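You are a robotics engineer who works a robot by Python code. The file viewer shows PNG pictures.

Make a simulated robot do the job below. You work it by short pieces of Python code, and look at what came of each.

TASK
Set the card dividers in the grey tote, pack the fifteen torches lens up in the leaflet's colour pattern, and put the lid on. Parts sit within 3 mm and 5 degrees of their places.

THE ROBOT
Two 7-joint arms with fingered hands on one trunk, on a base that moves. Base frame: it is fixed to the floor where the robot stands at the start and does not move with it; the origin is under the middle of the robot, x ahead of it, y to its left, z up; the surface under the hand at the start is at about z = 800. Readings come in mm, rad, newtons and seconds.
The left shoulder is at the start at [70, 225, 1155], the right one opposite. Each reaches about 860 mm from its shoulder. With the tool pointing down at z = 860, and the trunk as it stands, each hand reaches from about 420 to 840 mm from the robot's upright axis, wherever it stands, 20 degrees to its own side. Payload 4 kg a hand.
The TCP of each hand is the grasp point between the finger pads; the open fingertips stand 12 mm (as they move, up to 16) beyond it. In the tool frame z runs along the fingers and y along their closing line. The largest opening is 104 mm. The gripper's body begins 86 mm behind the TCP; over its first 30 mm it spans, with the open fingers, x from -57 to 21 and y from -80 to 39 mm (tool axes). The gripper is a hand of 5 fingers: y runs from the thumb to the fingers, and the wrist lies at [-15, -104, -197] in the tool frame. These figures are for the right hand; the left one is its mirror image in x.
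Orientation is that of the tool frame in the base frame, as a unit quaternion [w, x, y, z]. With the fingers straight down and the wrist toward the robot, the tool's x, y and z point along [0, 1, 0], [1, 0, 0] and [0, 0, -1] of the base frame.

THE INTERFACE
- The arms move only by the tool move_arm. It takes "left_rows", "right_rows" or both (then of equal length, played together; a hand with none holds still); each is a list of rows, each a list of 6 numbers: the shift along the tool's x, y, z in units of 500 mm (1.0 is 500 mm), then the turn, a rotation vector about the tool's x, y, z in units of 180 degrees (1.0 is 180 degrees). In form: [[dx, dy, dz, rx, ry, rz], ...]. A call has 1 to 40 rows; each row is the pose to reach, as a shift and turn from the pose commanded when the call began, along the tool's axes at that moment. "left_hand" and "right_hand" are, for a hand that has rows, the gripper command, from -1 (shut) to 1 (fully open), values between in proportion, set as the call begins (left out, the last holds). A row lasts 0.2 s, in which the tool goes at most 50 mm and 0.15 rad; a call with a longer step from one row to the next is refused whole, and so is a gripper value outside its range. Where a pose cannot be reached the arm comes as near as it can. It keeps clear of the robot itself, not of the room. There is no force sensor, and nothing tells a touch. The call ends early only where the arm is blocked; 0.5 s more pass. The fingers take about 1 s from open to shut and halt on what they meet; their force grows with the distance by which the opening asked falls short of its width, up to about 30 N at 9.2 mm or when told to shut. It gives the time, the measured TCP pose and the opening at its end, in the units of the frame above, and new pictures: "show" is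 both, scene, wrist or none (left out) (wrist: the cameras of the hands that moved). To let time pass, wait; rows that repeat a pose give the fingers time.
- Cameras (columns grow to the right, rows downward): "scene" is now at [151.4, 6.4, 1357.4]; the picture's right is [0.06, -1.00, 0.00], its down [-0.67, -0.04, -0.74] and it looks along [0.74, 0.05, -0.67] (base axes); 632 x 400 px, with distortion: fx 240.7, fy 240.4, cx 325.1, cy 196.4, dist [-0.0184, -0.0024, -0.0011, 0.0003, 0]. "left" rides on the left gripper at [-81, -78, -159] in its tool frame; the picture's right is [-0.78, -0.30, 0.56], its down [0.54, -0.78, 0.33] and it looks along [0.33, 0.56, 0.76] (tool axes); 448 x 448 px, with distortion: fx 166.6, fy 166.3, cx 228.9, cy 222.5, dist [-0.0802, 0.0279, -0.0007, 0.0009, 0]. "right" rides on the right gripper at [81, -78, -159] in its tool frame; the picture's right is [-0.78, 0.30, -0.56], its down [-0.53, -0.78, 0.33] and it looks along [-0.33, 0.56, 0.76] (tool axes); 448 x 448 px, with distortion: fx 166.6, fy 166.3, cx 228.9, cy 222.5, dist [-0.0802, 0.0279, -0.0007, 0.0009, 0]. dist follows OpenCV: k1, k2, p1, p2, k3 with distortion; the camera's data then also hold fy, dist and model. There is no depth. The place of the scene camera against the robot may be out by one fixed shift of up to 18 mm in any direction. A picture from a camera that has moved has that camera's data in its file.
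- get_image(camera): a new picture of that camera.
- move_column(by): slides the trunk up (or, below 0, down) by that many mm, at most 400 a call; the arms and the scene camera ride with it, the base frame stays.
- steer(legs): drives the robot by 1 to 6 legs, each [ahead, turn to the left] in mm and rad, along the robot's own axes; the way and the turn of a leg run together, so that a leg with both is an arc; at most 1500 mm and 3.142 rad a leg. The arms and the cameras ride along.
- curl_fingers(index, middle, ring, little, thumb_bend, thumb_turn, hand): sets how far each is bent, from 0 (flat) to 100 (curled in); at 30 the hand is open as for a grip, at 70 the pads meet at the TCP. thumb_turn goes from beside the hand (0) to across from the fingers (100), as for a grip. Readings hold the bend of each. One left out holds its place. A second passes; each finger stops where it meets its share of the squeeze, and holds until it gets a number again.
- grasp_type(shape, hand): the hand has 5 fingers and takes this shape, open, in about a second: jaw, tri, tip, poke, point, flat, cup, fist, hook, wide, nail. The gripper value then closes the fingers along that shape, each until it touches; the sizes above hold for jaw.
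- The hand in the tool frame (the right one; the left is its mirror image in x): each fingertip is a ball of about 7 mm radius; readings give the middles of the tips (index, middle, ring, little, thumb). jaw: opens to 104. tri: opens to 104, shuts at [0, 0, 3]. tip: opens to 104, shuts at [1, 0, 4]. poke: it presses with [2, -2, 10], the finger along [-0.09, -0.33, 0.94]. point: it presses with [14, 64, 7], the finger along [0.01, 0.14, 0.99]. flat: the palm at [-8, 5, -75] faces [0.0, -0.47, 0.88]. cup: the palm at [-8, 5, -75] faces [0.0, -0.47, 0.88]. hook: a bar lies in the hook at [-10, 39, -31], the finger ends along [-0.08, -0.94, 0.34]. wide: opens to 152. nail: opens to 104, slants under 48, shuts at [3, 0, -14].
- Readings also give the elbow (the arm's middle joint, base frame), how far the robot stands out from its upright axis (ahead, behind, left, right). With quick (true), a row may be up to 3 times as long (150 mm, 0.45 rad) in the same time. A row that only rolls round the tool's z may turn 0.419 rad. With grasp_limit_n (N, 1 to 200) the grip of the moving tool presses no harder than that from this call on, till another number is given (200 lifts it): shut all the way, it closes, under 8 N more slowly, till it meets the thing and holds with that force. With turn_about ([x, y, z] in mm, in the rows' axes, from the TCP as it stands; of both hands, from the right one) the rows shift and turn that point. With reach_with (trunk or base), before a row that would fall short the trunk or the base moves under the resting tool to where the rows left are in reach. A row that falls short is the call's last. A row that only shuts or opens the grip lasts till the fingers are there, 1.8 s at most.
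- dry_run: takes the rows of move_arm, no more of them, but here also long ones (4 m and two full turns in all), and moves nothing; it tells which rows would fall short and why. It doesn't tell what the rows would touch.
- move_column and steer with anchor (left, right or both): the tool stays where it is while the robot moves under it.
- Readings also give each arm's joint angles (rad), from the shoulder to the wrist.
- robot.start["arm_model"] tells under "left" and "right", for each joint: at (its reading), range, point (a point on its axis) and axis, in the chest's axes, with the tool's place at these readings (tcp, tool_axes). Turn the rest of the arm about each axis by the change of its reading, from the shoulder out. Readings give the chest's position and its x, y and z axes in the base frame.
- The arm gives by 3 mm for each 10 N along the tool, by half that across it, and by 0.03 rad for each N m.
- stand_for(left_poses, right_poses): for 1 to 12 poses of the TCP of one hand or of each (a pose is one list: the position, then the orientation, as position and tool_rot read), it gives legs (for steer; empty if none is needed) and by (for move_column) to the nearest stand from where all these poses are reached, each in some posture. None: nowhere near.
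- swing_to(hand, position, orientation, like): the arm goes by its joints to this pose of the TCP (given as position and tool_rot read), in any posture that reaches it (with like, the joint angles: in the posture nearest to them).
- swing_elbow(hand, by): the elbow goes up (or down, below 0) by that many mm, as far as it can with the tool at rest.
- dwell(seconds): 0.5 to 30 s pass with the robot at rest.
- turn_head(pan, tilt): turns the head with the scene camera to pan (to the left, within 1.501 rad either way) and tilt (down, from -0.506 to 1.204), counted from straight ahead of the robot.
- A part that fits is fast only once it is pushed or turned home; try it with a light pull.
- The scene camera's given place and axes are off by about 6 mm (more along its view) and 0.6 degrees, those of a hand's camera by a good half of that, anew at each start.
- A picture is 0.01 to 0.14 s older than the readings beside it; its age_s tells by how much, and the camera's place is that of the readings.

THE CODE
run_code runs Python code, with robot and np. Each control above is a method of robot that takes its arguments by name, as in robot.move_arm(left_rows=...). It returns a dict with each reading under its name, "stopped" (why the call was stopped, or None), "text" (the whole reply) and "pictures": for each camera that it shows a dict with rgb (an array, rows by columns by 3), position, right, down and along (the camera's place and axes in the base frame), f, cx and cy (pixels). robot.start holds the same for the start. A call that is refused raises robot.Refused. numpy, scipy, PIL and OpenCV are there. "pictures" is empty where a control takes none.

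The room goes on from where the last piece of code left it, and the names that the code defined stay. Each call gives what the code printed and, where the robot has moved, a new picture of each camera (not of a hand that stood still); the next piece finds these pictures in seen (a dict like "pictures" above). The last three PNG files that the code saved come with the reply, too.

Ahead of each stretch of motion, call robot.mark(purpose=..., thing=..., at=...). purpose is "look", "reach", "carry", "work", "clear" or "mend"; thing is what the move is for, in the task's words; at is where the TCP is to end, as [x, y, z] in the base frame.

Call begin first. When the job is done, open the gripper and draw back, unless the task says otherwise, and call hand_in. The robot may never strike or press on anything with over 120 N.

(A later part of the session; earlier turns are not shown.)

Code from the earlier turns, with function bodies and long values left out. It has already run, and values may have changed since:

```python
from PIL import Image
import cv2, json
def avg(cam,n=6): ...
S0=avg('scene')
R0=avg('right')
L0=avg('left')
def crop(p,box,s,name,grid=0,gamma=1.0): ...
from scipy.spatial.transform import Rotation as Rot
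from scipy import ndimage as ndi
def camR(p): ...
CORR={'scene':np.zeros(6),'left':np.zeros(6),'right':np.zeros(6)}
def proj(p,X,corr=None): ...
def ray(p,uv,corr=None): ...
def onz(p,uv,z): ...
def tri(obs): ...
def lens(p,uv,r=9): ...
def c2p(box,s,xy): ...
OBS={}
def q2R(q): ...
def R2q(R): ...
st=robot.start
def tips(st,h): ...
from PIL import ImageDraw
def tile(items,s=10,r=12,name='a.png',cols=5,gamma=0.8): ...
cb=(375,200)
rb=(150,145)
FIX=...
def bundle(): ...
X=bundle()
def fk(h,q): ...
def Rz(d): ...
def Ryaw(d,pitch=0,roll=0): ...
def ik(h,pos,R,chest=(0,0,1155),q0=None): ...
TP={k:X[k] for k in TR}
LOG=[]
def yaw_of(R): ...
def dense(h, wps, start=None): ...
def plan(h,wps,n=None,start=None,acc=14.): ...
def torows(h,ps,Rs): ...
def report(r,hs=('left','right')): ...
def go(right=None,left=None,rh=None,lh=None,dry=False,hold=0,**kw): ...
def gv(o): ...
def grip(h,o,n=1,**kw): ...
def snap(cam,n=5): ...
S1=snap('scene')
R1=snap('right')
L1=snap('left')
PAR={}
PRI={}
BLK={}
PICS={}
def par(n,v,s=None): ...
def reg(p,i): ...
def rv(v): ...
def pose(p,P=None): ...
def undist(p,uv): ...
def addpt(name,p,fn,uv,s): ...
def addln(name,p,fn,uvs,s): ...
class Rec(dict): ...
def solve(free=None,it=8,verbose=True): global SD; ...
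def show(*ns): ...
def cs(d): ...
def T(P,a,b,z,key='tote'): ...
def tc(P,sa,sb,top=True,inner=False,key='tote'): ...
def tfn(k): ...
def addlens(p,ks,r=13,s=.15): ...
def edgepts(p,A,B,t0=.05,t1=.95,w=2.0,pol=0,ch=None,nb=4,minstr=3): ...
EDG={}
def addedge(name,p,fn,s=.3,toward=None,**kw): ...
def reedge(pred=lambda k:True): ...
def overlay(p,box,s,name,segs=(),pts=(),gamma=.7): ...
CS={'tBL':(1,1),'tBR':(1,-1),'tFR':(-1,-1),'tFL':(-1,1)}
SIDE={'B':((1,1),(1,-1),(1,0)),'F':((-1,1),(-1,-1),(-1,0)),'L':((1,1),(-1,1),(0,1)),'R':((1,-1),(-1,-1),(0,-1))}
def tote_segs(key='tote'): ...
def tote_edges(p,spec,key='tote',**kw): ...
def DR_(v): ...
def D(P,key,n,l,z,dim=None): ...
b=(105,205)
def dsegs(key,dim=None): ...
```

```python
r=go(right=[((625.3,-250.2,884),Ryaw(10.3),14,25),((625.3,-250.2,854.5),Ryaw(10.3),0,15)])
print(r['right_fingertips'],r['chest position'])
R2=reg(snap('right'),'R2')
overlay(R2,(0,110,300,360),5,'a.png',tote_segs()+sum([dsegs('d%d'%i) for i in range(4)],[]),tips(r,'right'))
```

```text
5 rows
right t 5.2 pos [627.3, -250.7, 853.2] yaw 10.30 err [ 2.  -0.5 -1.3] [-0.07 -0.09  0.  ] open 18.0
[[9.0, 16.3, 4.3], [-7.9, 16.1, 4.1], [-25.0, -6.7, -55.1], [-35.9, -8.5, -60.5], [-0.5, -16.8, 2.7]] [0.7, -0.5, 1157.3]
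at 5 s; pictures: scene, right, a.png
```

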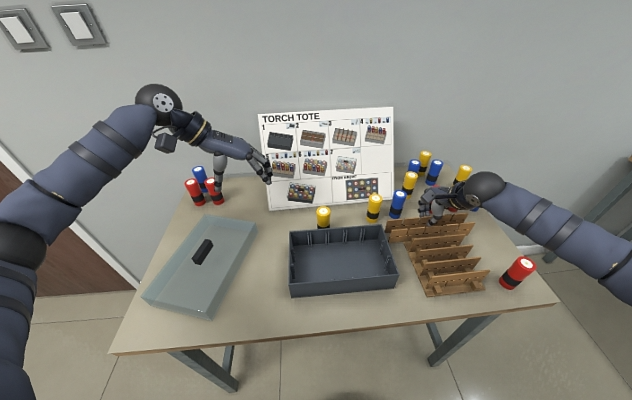

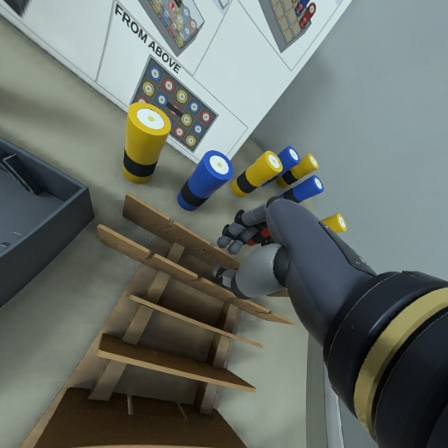

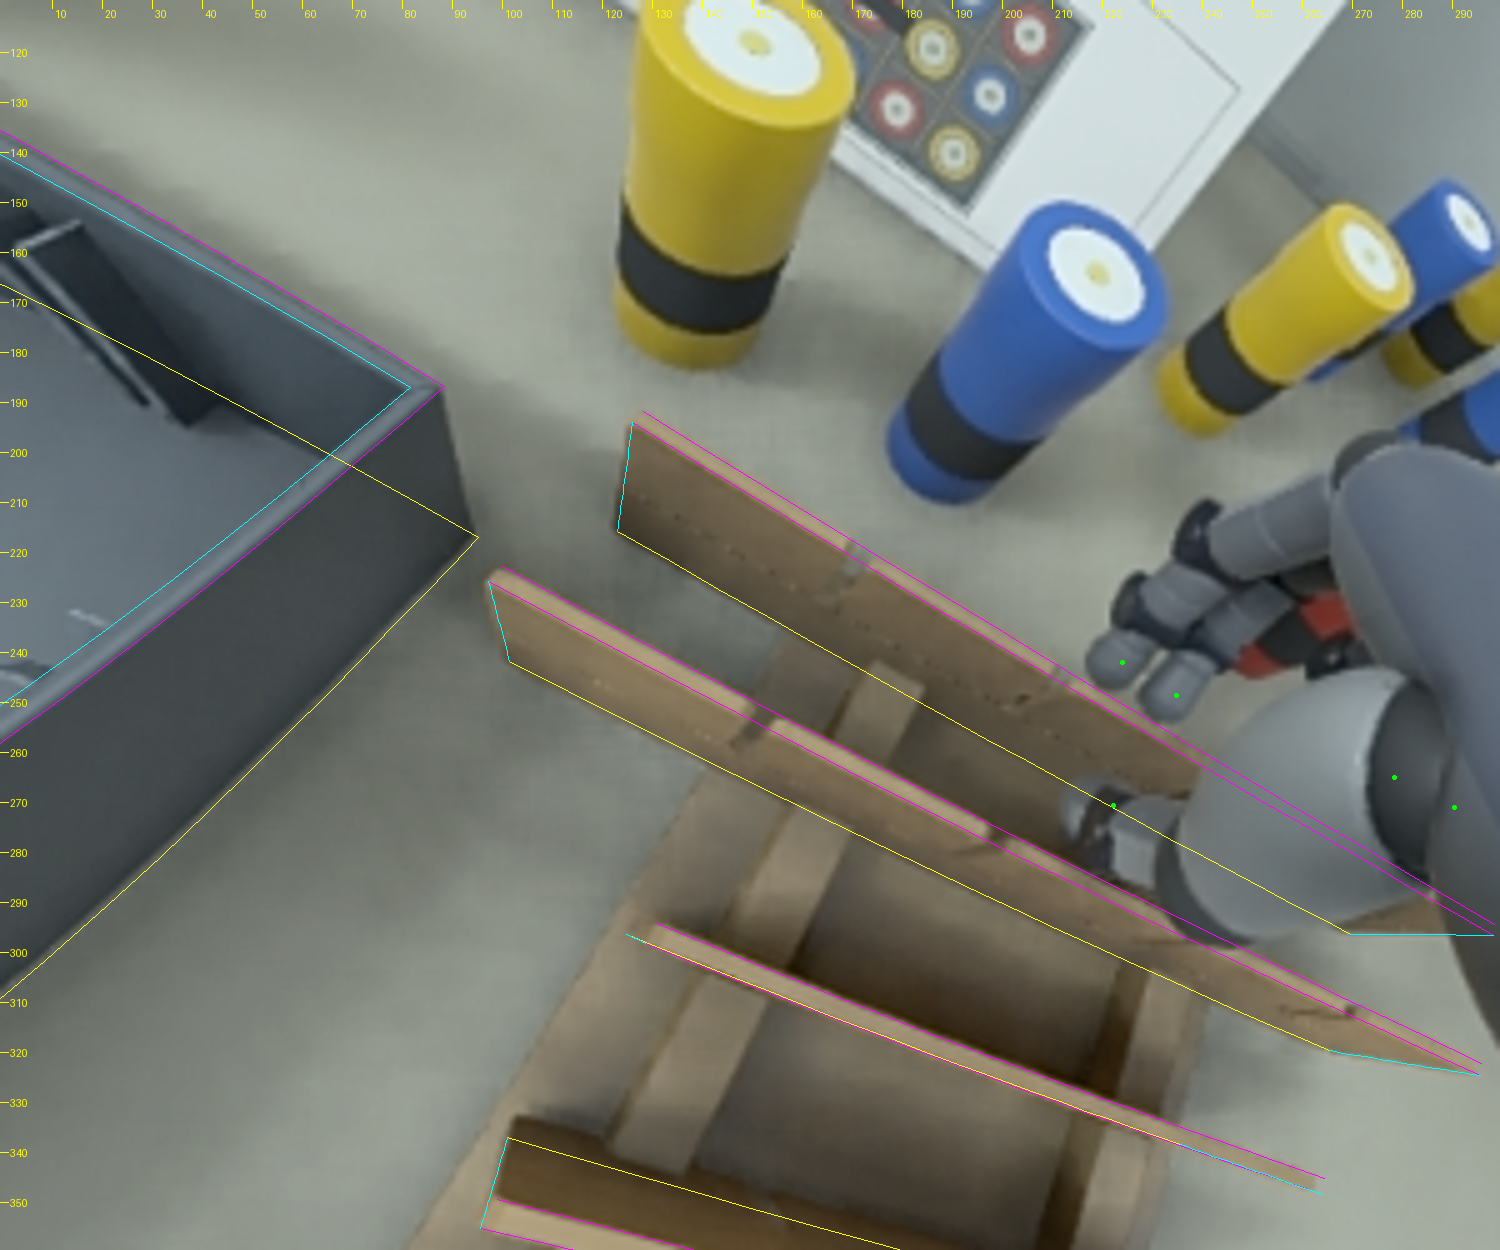

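```python
def toolcam(p,h):
    s=p.get('st',st); Rt=q2R(s[h+'_tool_rot']); return Rt.T@(np.array(p['position'])-s[h+'_position']), Rt.T@camR(p)
for p,h in ((R0,'right'),(R1,'right'),(R2,'right'),(L0,'left'),(L1,'left')):
    a,b_=toolcam(p,h); print(p['id'],a,np.degrees(Rot.from_matrix(b_).as_rotvec()))
for p,c in ((R0,[np.array([441.5,-220.3,1065.8]),Ryaw(0)]),(R1,LOG[0][1]['right']),(R2,LOG[1][1]['right'])):
    s=p.get('st',st); f=fk('right',s['right_joint angles'])
    print(p['id'],'cmd',c[1].T@(p['position']-c[0]),np.degrees(Rot.from_matrix(c[1].T@camR(p)).as_rotvec()),'fk',f[0]+s['chest position']-c[0], np.degrees(Rot.from_matrix(f[1]@c[1].T).as_rotvec()))
addlens(R2,['Y2','B1','Y3','B2','Y4','B3','Y5'],20,.2)
tote_edges(R2,'Bt Bi Ro Rb')
def dedge(p,key,n,which,t=(.05,.95),bright=None,dim=None,**kw):
    fn={'t':lambda P:(D(P,key,n,1,0,dim),D(P,key,n,-1,0,dim)),'b':lambda P:(D(P,key,n,1,-1,dim),D(P,key,n,-1,-1,dim)),'L':lambda P:(D(P,key,n,1,0,dim),D(P,key,n,1,-1,dim)),'R':lambda P:(D(P,key,n,-1,0,dim),D(P,key,n,-1,-1,dim))}[which]
    return addedge('%s_%s%d_%.2f'%(key,which,n,t[0]),p,fn,t0=t[0],t1=t[1],toward=bright,**kw)
ex=cs(10.3)@[1,0,0]; ey=cs(10.3)@[0,1,0]; ez=np.array([0,0,1.]); RB=(1,0,-1)
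for p in (R1,R2):
    dedge(p,'d0',1,'t',(.02,.38),-ex,ch=RB,w=1.8);dedge(p,'d0',-1,'t',(.02,.38),ex,w=1.5);dedge(p,'d0',-1,'b',(.02,.2),ez,ch=RB,nb=2);dedge(p,'d0',-1,'L',(.15,.85),-ey,ch=RB,nb=2)
    dedge(p,'d1',1,'t',(.02,.18),-ex,ch=RB,w=1.8,nb=2);dedge(p,'d1',1,'t',(.22,.38),-ex,w=1.8,nb=2);dedge(p,'d1',1,'t',(.82,.97),-ex,ch=RB,w=1.8,nb=2);dedge(p,'d1',-1,'t',(.02,.38),ex,w=1.5);dedge(p,'d1',-1,'b',(.02,.2),ez,ch=RB,nb=2);dedge(p,'d1',-1,'L',(.15,.85),-ey,ch=RB,nb=2)
    dedge(p,'d1',-1,'b',(.8,.98),ez,ch=RB,nb=2);dedge(p,'d1',-1,'R',(.1,.9),ey,ch=RB,nb=2)
    for k in ('d2','d3','d4'):
        dedge(p,k,1,'t',(.2,.8),-ex,w=1.8)
    dedge(p,'d2',-1,'t',(.25,.7),ex,w=1.8);dedge(p,'d3',-1,'t',(.25,.7),ex,w=1.8)
solve(verbose=False);reedge();solve(); show('Ld','Sd',*['d%d'%i for i in range(6)]);show('tote','tdim','z0','zT','tw','c_scene','c_left','c_right','p_R1','p_R2','p_R0')
```

```text
R0 [  81.37  -78.47 -159.53] [-38.41  38.48 143.66]
R1 [  80.6   -78.71 -159.6 ] [-38.57  38.63 143.55]
R2 [  82.75  -79.54 -160.53] [-38.33  38.43 143.61]
L0 [ -82.1   -78.36 -158.97] [ -38.65  -38.58 -143.61]
L1 [ -81.3   -75.89 -159.79] [ -38.36  -38.26 -143.61]
R0 cmd [  81.1  -78.5 -159.2] [-38.54  38.55 143.6 ] fk [-0.26  1.65  0.07] [ 0.08  0.03 -0.08]
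R1 cmd [  82.32  -78.7  -160.2 ] [-38.66  38.6  143.72] fk [-0.21  0.75  0.93] [ 0.02 -0.07 -0.09]
R2 cmd [  82.15  -77.87 -159.  ] [-38.46  38.5  143.56] fk [ 0.24 -0.43 -0.06] [-0.01  0.04  0.05]
R2 Y2 [151.15 118.04] [-1.16  0.3 ]
R2 B1 [219.99 164.17] [-1.22  0.12]
R2 Y3 [274.74 160.72] [-1.28  0.16]
R2 B2 [294.25 153.94] [-0.94  0.13]
R2 Y4 [314.18 160.45] [-0.81  0.19]
R2 B3 [318.86 183.  ] [-1.05 -0.02]
R2 Y5 [338.9  219.67] [2.64 1.96]
cost 133 n 491
  big ('S0', 'teBt') [ 0.17 -0.96  0.14 -0.98]
  big ('S1', 'teBt') [ 0.17 -1.35  0.18 -1.02]
Ld [238.49  53.51   3.14] +- [1.03 1.25 0.1 ]
Sd [142.53  51.99   2.99] +- [0.68 3.6  0.07]
d0 [ 625.77 -249.82  863.14   10.39    0.22   -0.  ] +- [0.94 0.79 1.39 0.22 0.51 0.1 ]
d1 [ 590.23 -256.1   863.11   10.35   -0.12    0.03] +- [0.85 0.81 1.39 0.13 0.28 0.1 ]
d2 [ 554.88 -262.67  863.11   10.41   -0.     -0.01] +- [0.81 0.85 1.38 0.18 1.5  0.1 ]
d3 [ 519.58 -269.83  863.07   10.37   -0.17    0.01] +- [0.8  0.89 1.38 0.17 0.59 0.1 ]
d4 [ 484.23 -276.16  863.07   10.13   -0.23   -0.  ] +- [0.82 0.95 1.39 0.22 0.92 0.1 ]
d5 [ 448.92 -282.8   863.08   10.17    0.     -0.01] +- [1.21 1.39 1.4  0.68 1.5  0.1 ]
tote [488.86  -2.7    9.5 ] +- [0.62 0.58 0.13]
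tdim [152.68 250.2  867.96] +- [0.38 0.55 1.26]
z0 [802.2] +- [1.39]
zT [893.41] +- [1.23]
tw [2.99] +- [0.11]
c_scene [ -0.5    4.33 -11.03  -0.27  -0.45  -0.14] +- [1.4  1.32 1.24 0.12 0.12 0.11]
c_left [ 1.65 -2.04  0.46  0.07 -0.05  0.07] +- [0.97 0.82 1.1  0.1  0.12 0.12]
c_right [ 1.41 -4.59  2.16 -0.32 -0.07  0.13] +- [0.66 0.71 1.19 0.11 0.09 0.12]
p_R1 [-0.42 -0.08  0.32  0.01 -0.02 -0.05] +- [0.36 0.36 0.33 0.06 0.06 0.06]
p_R2 [ 0.6   0.07 -0.3   0.01  0.06 -0.  ] +- [0.36 0.37 0.36 0.06 0.06 0.06]
p_R0 [-0.12 -0.18  0.07 -0.05 -0.05  0.06] +- [0.42 0.44 0.43 0.06 0.06 0.06]
at 5 s; pictures: none, as the robot has not moved
```

```python
r=grip('right',0,grasp_limit_n=16)
R3=reg(snap('right'),'R3')
overlay(R3,(60,150,300,340),6,'a.png',sum([dsegs('d%d'%i) for i in range(2)],[]))
```

```text
right t 6.7 pos [625.0, -250.5, 854.7] yaw 10.30 err [-0.3 -0.3  0.2] [-0.06 -0.25  0.  ] open 0.0
[70.0, 70.0, 98.0, 99.0, 70.0, 100.0] [[7.9, 7.5, 4.3], [-9.7, 6.7, 3.8], [-24.7, -7.3, -59.9], [-35.9, -7.7, -65.8], [-0.4, -5.7, 2.5]]
at 7 s; pictures: scene, right, a.png
```

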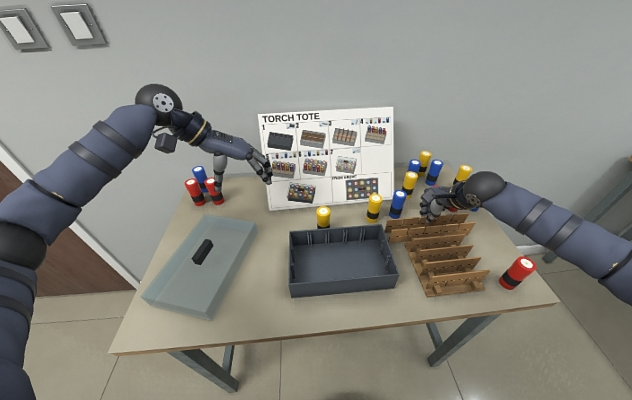

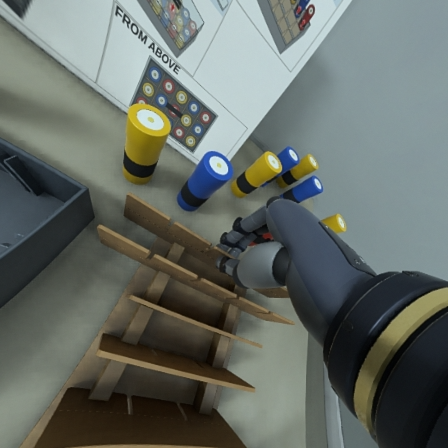

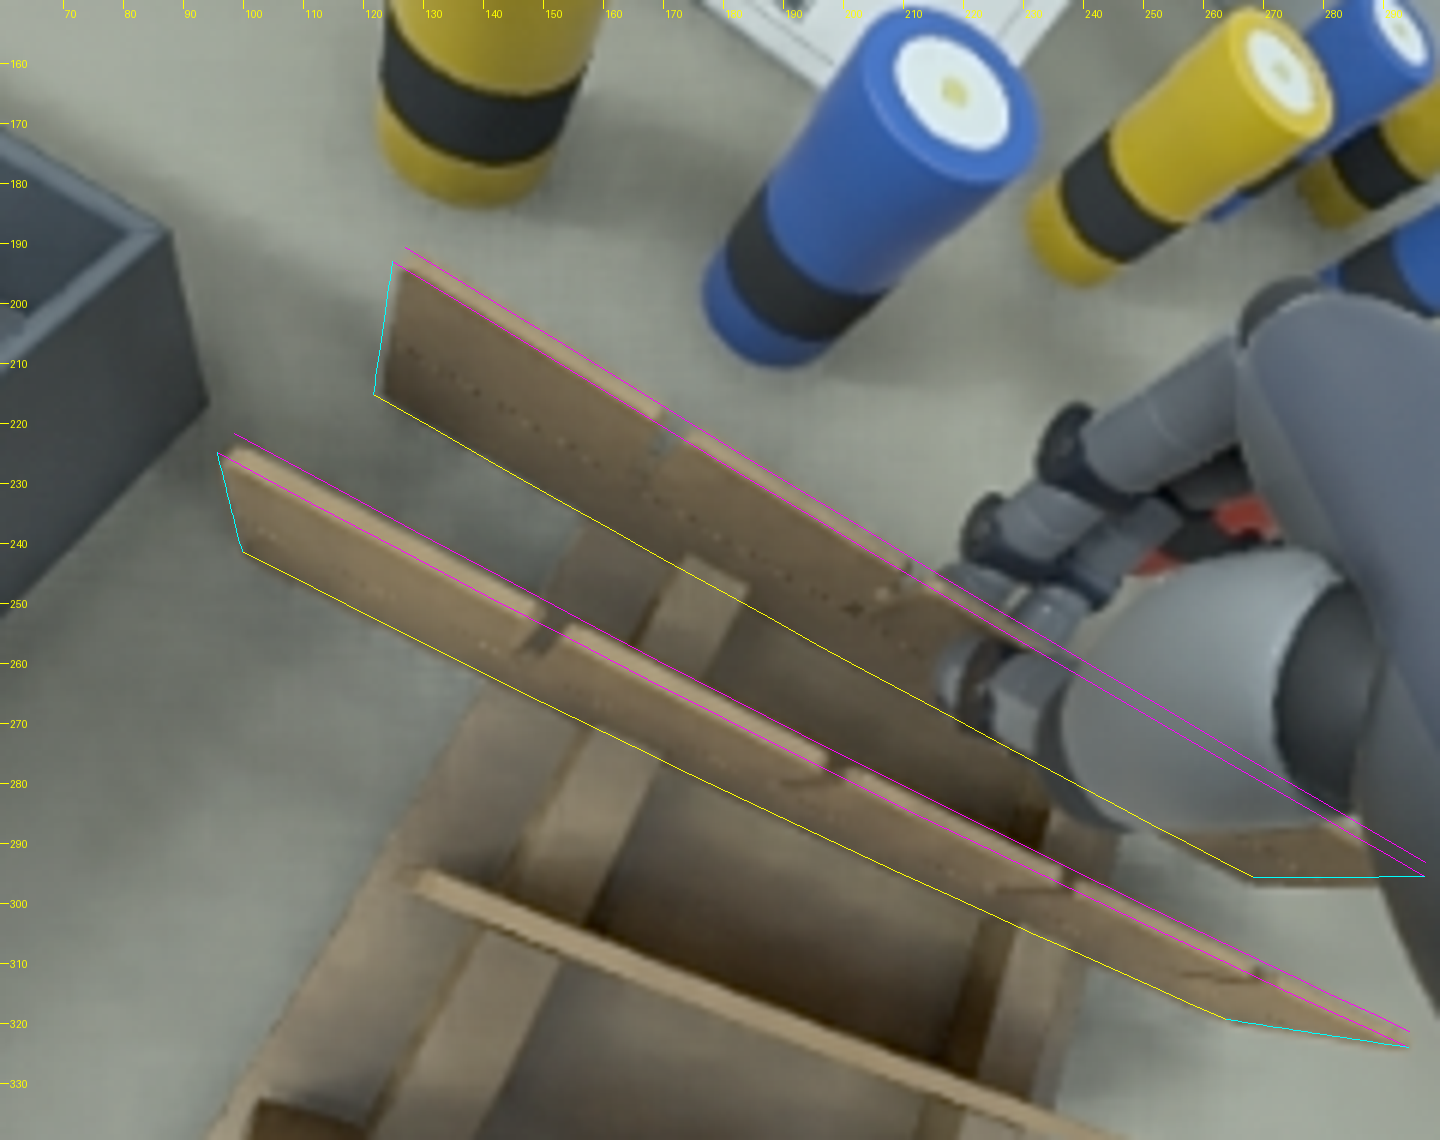

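```python
for i in PICS:
    if i[0]!='S': PRI['p_'+i]=(np.zeros(6),np.array([.8]*3+[.002]*3))
def reg(p,i):
    p['id']=i; PICS[i]=p; p['R']=camR(p); par('p_'+i,np.zeros(6),[.8]*3+[.002]*3); return p
PITCH=49.6
tg=T(PAR,PITCH/2,0,0); print(tg)
robot.mark(purpose='carry',thing='long card divider',at=[round(tg[0]),round(tg[1]),850])
r=go(right=[((625.3,-250.2,935),Ryaw(10.3),40,20),((tg[0],tg[1]-.4,935),Ryaw(9.5),25,40),((tg[0],tg[1]-.4,918),Ryaw(9.5),0,12)])
S4=reg(snap('scene'),'S4');R4=reg(snap('right'),'R4');L4=reg(snap('left'),'L4')
par('h0',[tg[0]+.5,tg[1],918+8.6,9.6,0,0],[5,5,3,3,5,3])
sg=tote_segs()+dsegs('h0')
overlay(R4,(60,150,310,380),6,'a.png',sg);overlay(L4,(235,80,375,230),8,'b.png',sg);overlay(S4,(275,190,410,305),10,'c.png',sg)
```

```text
[513.32   1.39   0.  ]
13 rows
right t 9.8 pos [513.3, 2.0, 918.6] yaw 9.66 err [-0.02  1.01  0.6 ] [-0.01  0.16  0.16] open 0.0
at 10 s; pictures: scene, right, a.png, b.png, c.png
```

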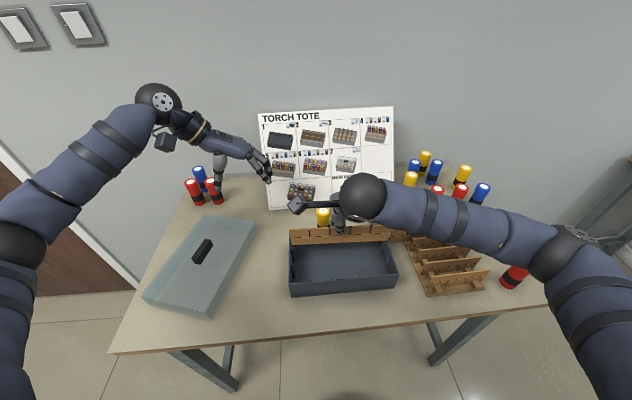

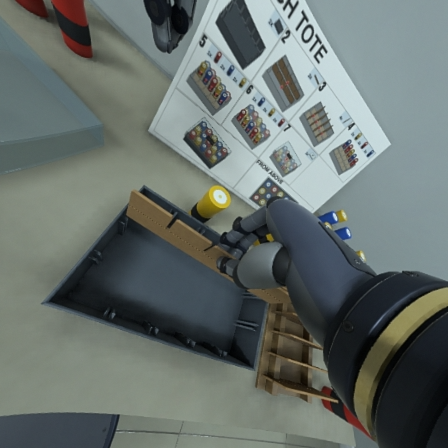

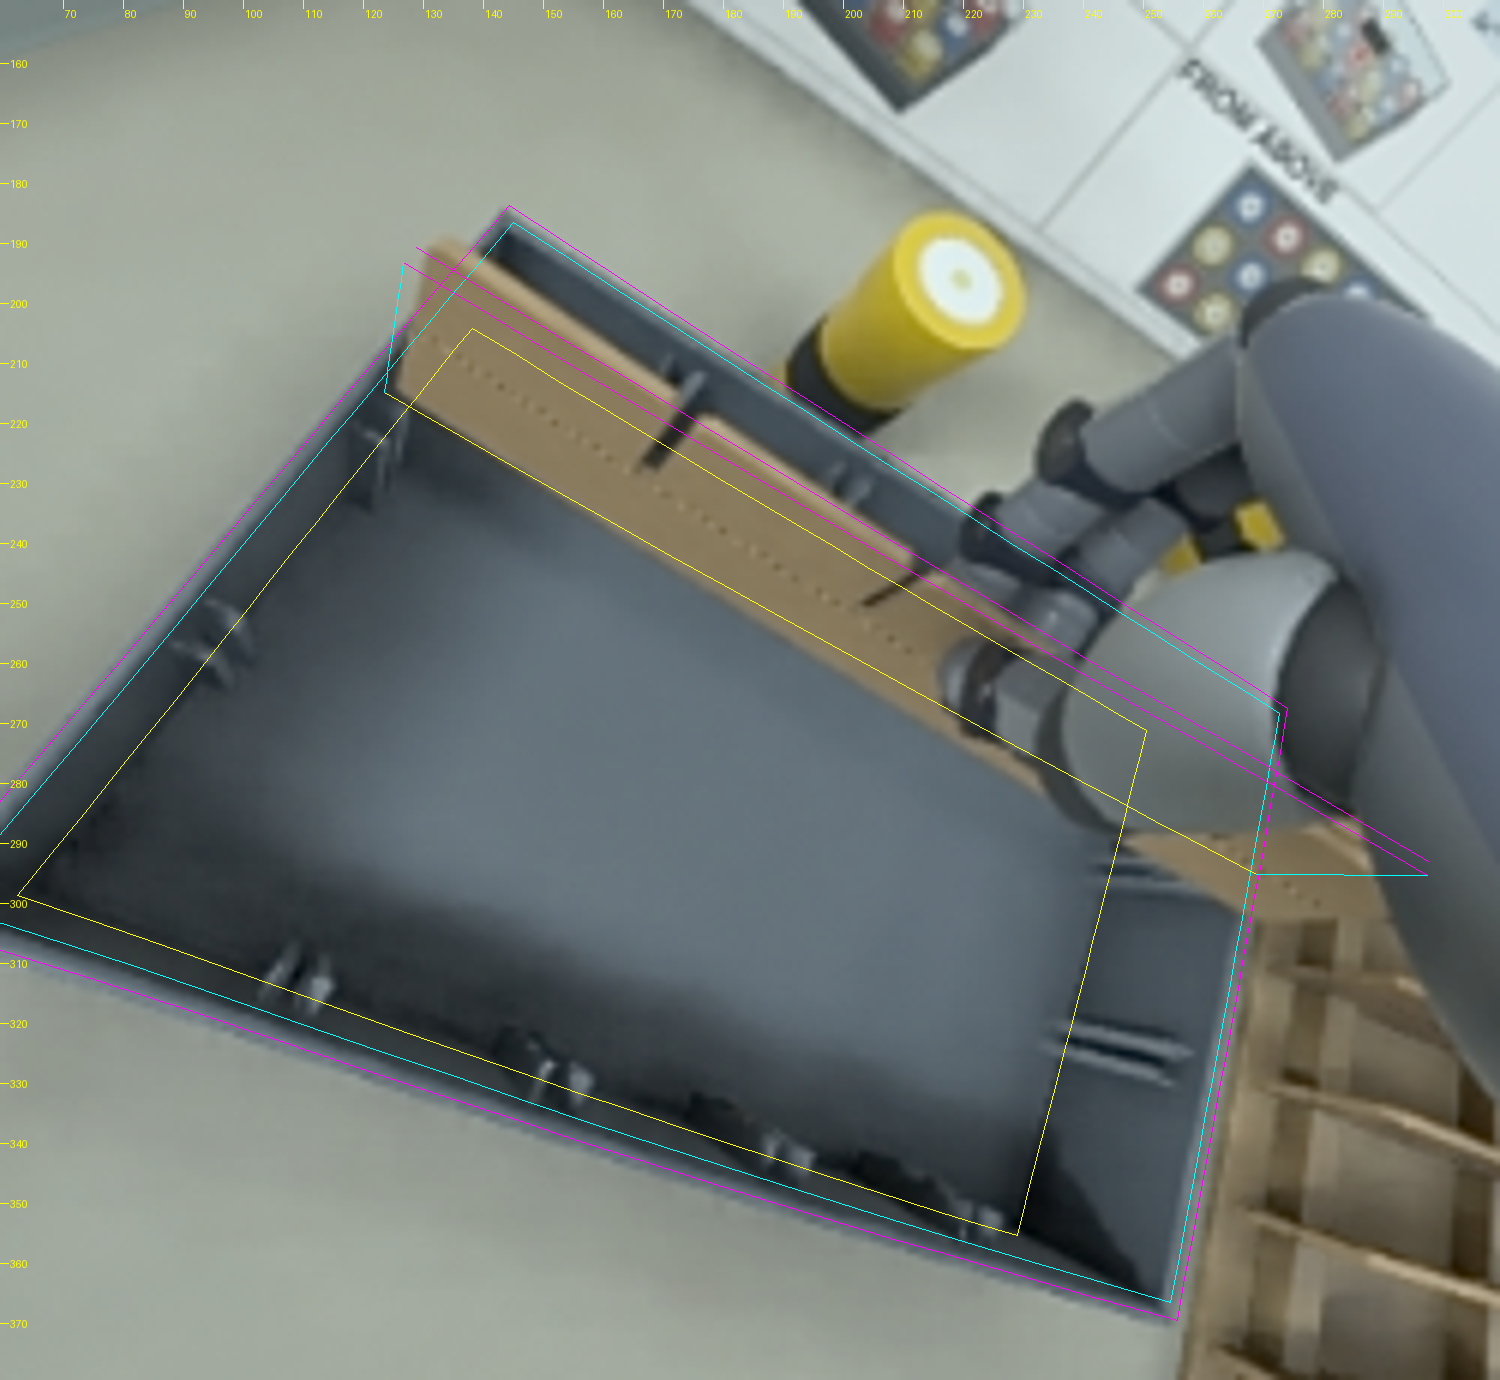

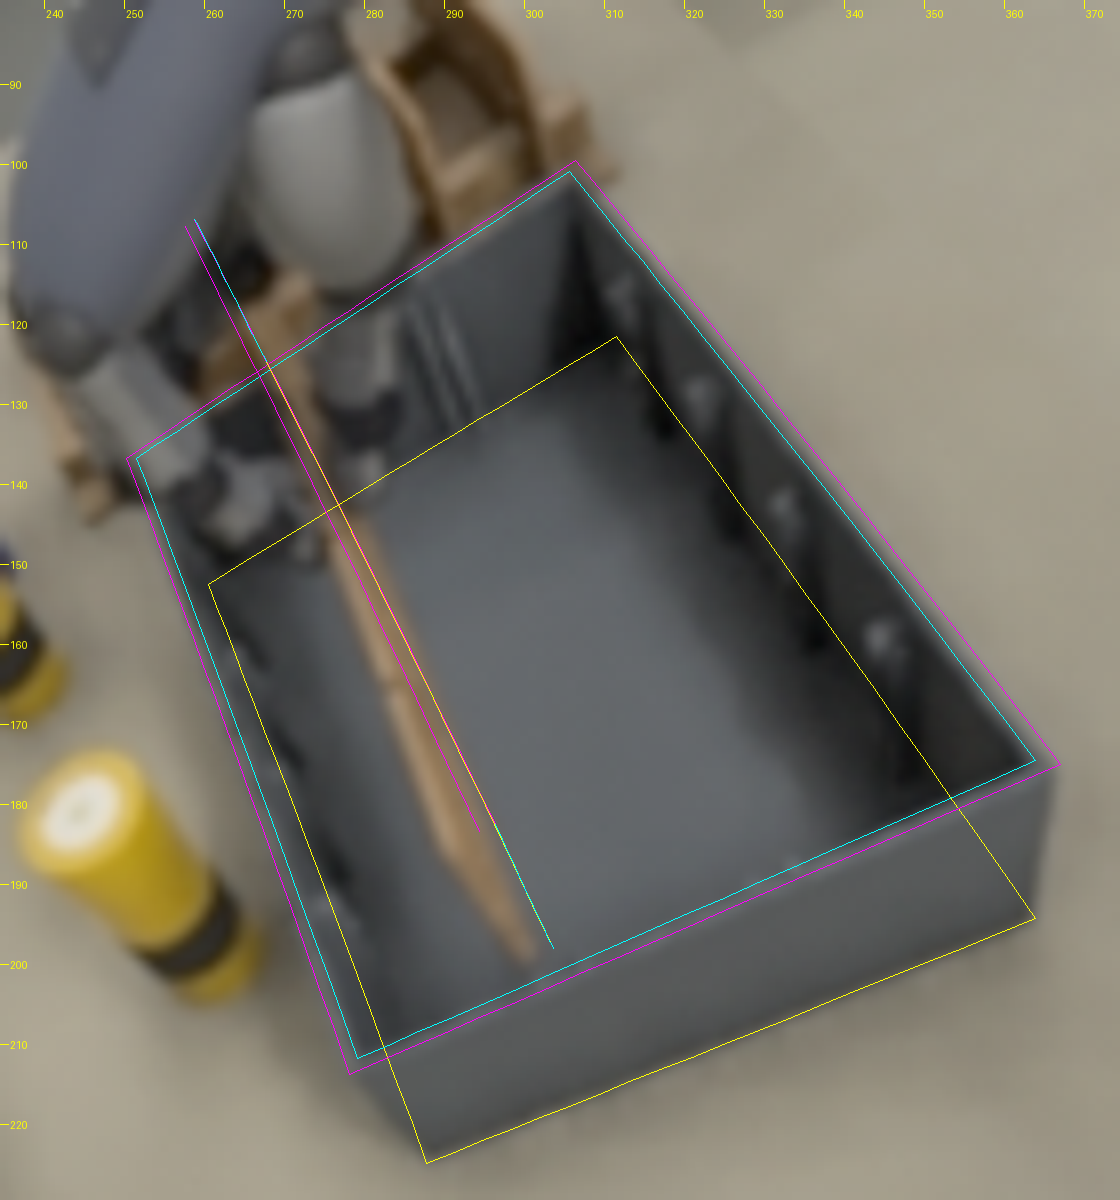

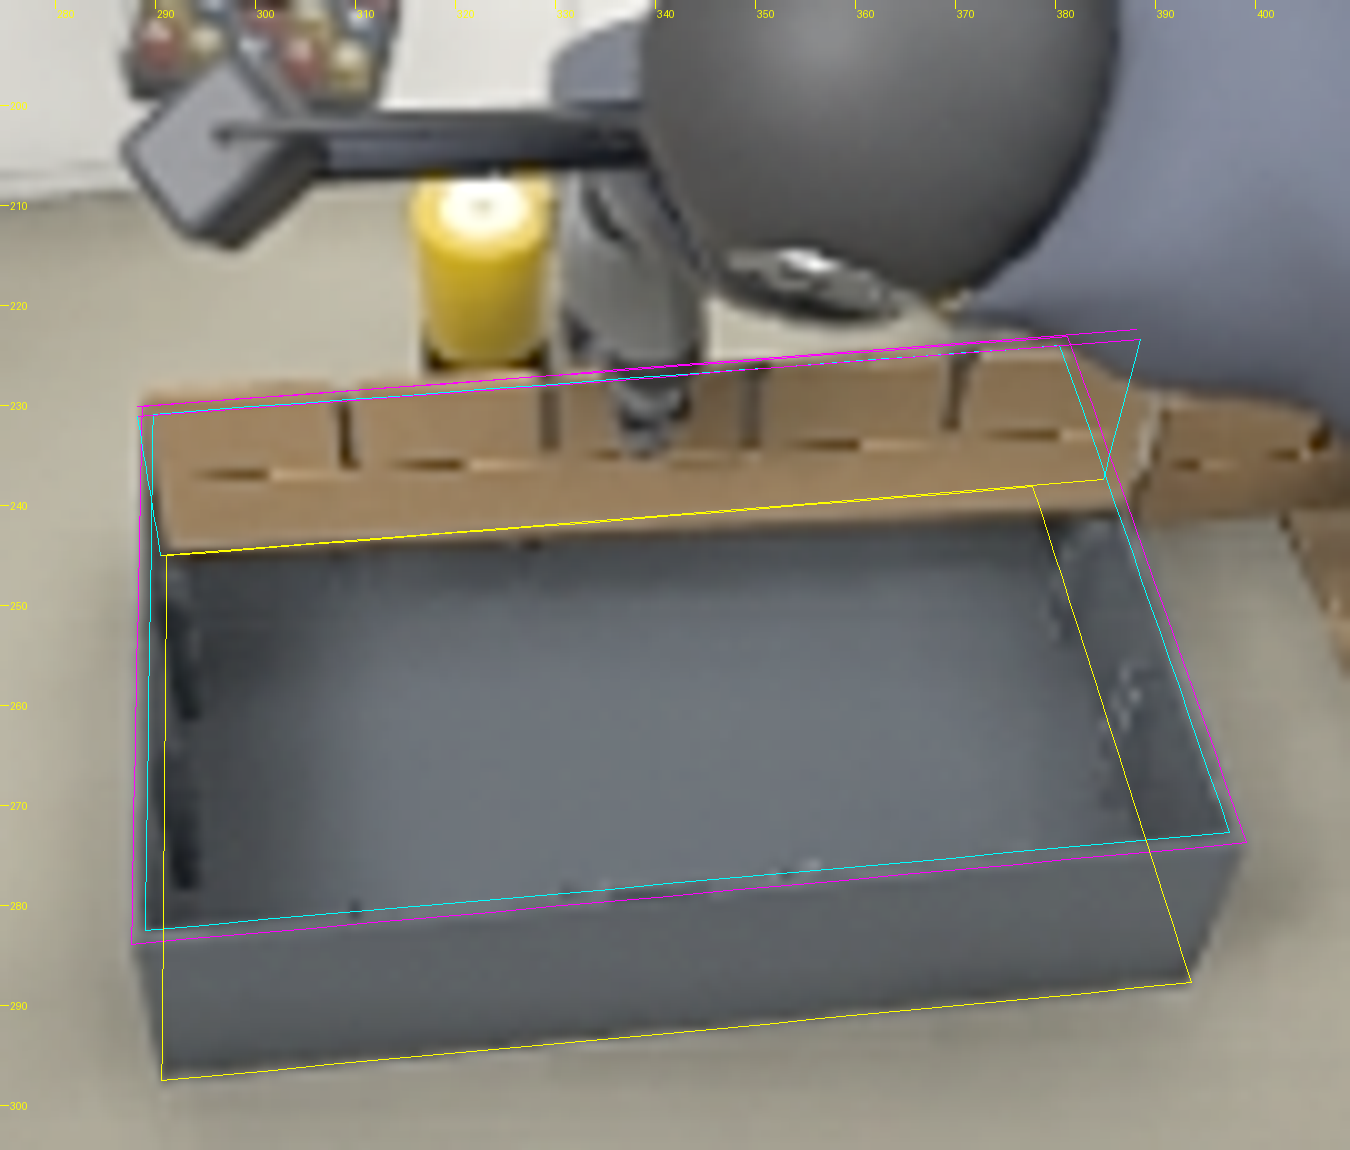

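```python
bR=(60,150);bL=(235,80);bS=(275,190)
H=lambda key,n,l,z:(lambda P:D(P,key,n,l,z))
par('h0',[tg[0]+.5,tg[1],918+8.6,6,0,0],[10,10,5,10,10,5])
for nm,p,b,s,xy,a in [('a',R4,bR,6,(438,243),(0,1,0)),('b',R4,bR,6,(393,388),(-1,1,-1)),('c',R4,bR,6,(1250,917),(-1,-1,-1)),('d',L4,bL,8,(450,850),(0,1,0)),('e',L4,bL,8,(527,965),(0,1,-1)),('f',S4,bS,10,(140,396),(0,1,0)),('g',S4,bS,10,(167,552),(-1,1,-1)),('h',S4,bS,10,(1135,510),(-1,-1,-1))]:
    addpt('h0'+nm,p,H('h0',*a),c2p(b,s,xy),.7)
addlens(R4,['Y1'],16);addlens(L4,['Y1','R5','B5'],16);addlens(S4,['Y4','B3','B2','R4','R5','B5','Y5','B4'],9)
tote_edges(R4,'Ft Fi');tote_edges(R4,'Lt Li',t0=.4);tote_edges(R4,'Bt Bi',t1=.2,nb=2);tote_edges(R4,'Ri',t0=.45)
tote_edges(S4,'Fb');tote_edges(S4,'Lt Rt',t0=.45,nb=2);tote_edges(L4,'Ft Lb')
solve(verbose=False);show('h0')
def hedges():
    dedge(R4,'h0',1,'t',(.04,.36),-ex,ch=RB,w=1.8);dedge(R4,'h0',-1,'b',(.02,.62),ez,ch=RB);dedge(R4,'h0',-1,'b',(.82,.98),ez,ch=RB,nb=2);dedge(R4,'h0',-1,'L',(.1,.9),-ey,ch=RB,nb=2);dedge(R4,'h0',-1,'R',(.4,.9),ey,w=1.8,nb=2)
    dedge(S4,'h0',-1,'b',(.02,.98),ez,ch=RB,s=.4);dedge(L4,'h0',1,'t',(.02,.35),-ex,ch=RB,nb=2,s=.5);dedge(L4,'h0',-1,'b',(.02,.55),ex,ch=RB,s=.5)
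hedges();solve(verbose=False);reedge(lambda k:k[0] in('R4','L4','S4'));solve()
show('h0','Ld','tote','tdim','z0','zT','c_scene','c_left','c_right','p_R4')
def intote(X_,key='tote'): t=PAR[key]; return cs(-t[2])@(X_-np.array([t[0],t[1],0]))
def corners(key,dim=None):
    for l in (1,-1): print('end',l,'top',intote(D(PAR,key,0,l,0,dim)),'bottom',intote(D(PAR,key,0,l,-1,dim)))
corners('h0')
def ribsegs(pitch=PITCH,key='tote',zt=863,zk=853,dep=8):
    s=[];d=PAR['tdim']/2-3
    for sb in (1,-1):
        for a in (pitch/2,-pitch/2):
            for sg in (1,-1):
                f=lambda da,z:T(PAR,a+sg*da,sb*(d[1]-dep),z,key); s+=[(f(2.9,805),f(2.9,zk),(255,0,0)),(f(2.9,zk),f(4.9,zt),(255,0,0))]
    for sa in (1,-1):
        for b in (-1.5*pitch,-.5*pitch,.5*pitch,1.5*pitch):
            for sg in (1,-1):
                f=lambda db,z:T(PAR,sa*(d[0]-dep),b+sg*db,z,key); s+=[(f(2.9,805),f(2.9,zk),(255,0,0)),(f(2.9,zk),f(4.9,zt),(255,0,0))]
    return s
sg=tote_segs()+dsegs('h0')+ribsegs()
overlay(R4,(60,170,300,380),7,'a.png',sg,gamma=.55);overlay(R1,(0,160,120,330),8,'b.png',ribsegs(),gamma=.6);overlay(R0,(0,125,170,265),9,'c.png',ribsegs(),gamma=.6)
```

```text
R4 Y1 [220.4  195.65] [-0.79  0.6 ]
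L4 Y1 [244.52 180.83] [0.09 0.29]
L4 R5 [198.85 380.28] [-0.02 -0.25]
L4 B5 [170.24 426.04] [ 0.04 -0.31]
S4 Y4 [425.77 152.47] [-0.08  0.13]
S4 B3 [437.26 161.65] [0.03 0.07]
S4 B2 [414.95 161.43] [0.04 0.12]
S4 R4 [189.92 181.37] [ 0.04 -0.03]
S4 R5 [209.87 180.26] [-0.01  0.01]
S4 B5 [197.05 168.33] [-0.01  0.01]
S4 Y5 [465.92 167.06] [-0.01 -0.01]
S4 B4 [481.65 187.91] None
h0 [514.38  -0.01 925.18   6.36   3.61  -0.73] +- [1.1  0.86 1.57 0.33 1.01 0.42]
cost 170 n 592
  big ('S0', 'teBt') [ 0.2  -0.94  0.15 -0.97]
  big ('S1', 'teBt') [ 0.19 -1.33  0.2  -1.01]
  big ('R4', 'teBi') [-1.79]
h0 [514.63   0.11 926.56   6.29   4.12  -1.02] +- [0.76 0.8  1.37 0.19 0.5  0.33]
Ld [239.74  54.48   3.16] +- [0.96 0.86 0.1 ]
tote [488.62  -2.9    9.53] +- [0.68 0.59 0.12]
tdim [152.87 250.16 867.63] +- [0.4  0.56 1.27]
z0 [801.77] +- [1.4]
zT [893.08] +- [1.23]
c_scene [  0.38   4.58 -11.24  -0.28  -0.53  -0.16] +- [1.3  1.29 1.28 0.11 0.11 0.1 ]
c_left [ 1.62 -2.22  0.08  0.03 -0.   -0.  ] +- [0.99 0.89 1.16 0.1  0.12 0.12]
c_right [ 1.66 -5.1   2.36 -0.38 -0.07 -0.03] +- [0.69 0.72 1.18 0.11 0.09 0.11]
p_R4 [ 0.7  -0.58  0.19  0.02  0.05 -0.14] +- [0.6  0.58 0.53 0.09 0.1  0.08]
end 1 top [ 32.76 118.34 924.42] bottom [ 28.8  117.59 870.09]
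end -1 top [  19.54 -121.    928.7 ] bottom [  15.58 -121.75  874.37]
at 10 s; pictures: a.png, b.png, c.png
```

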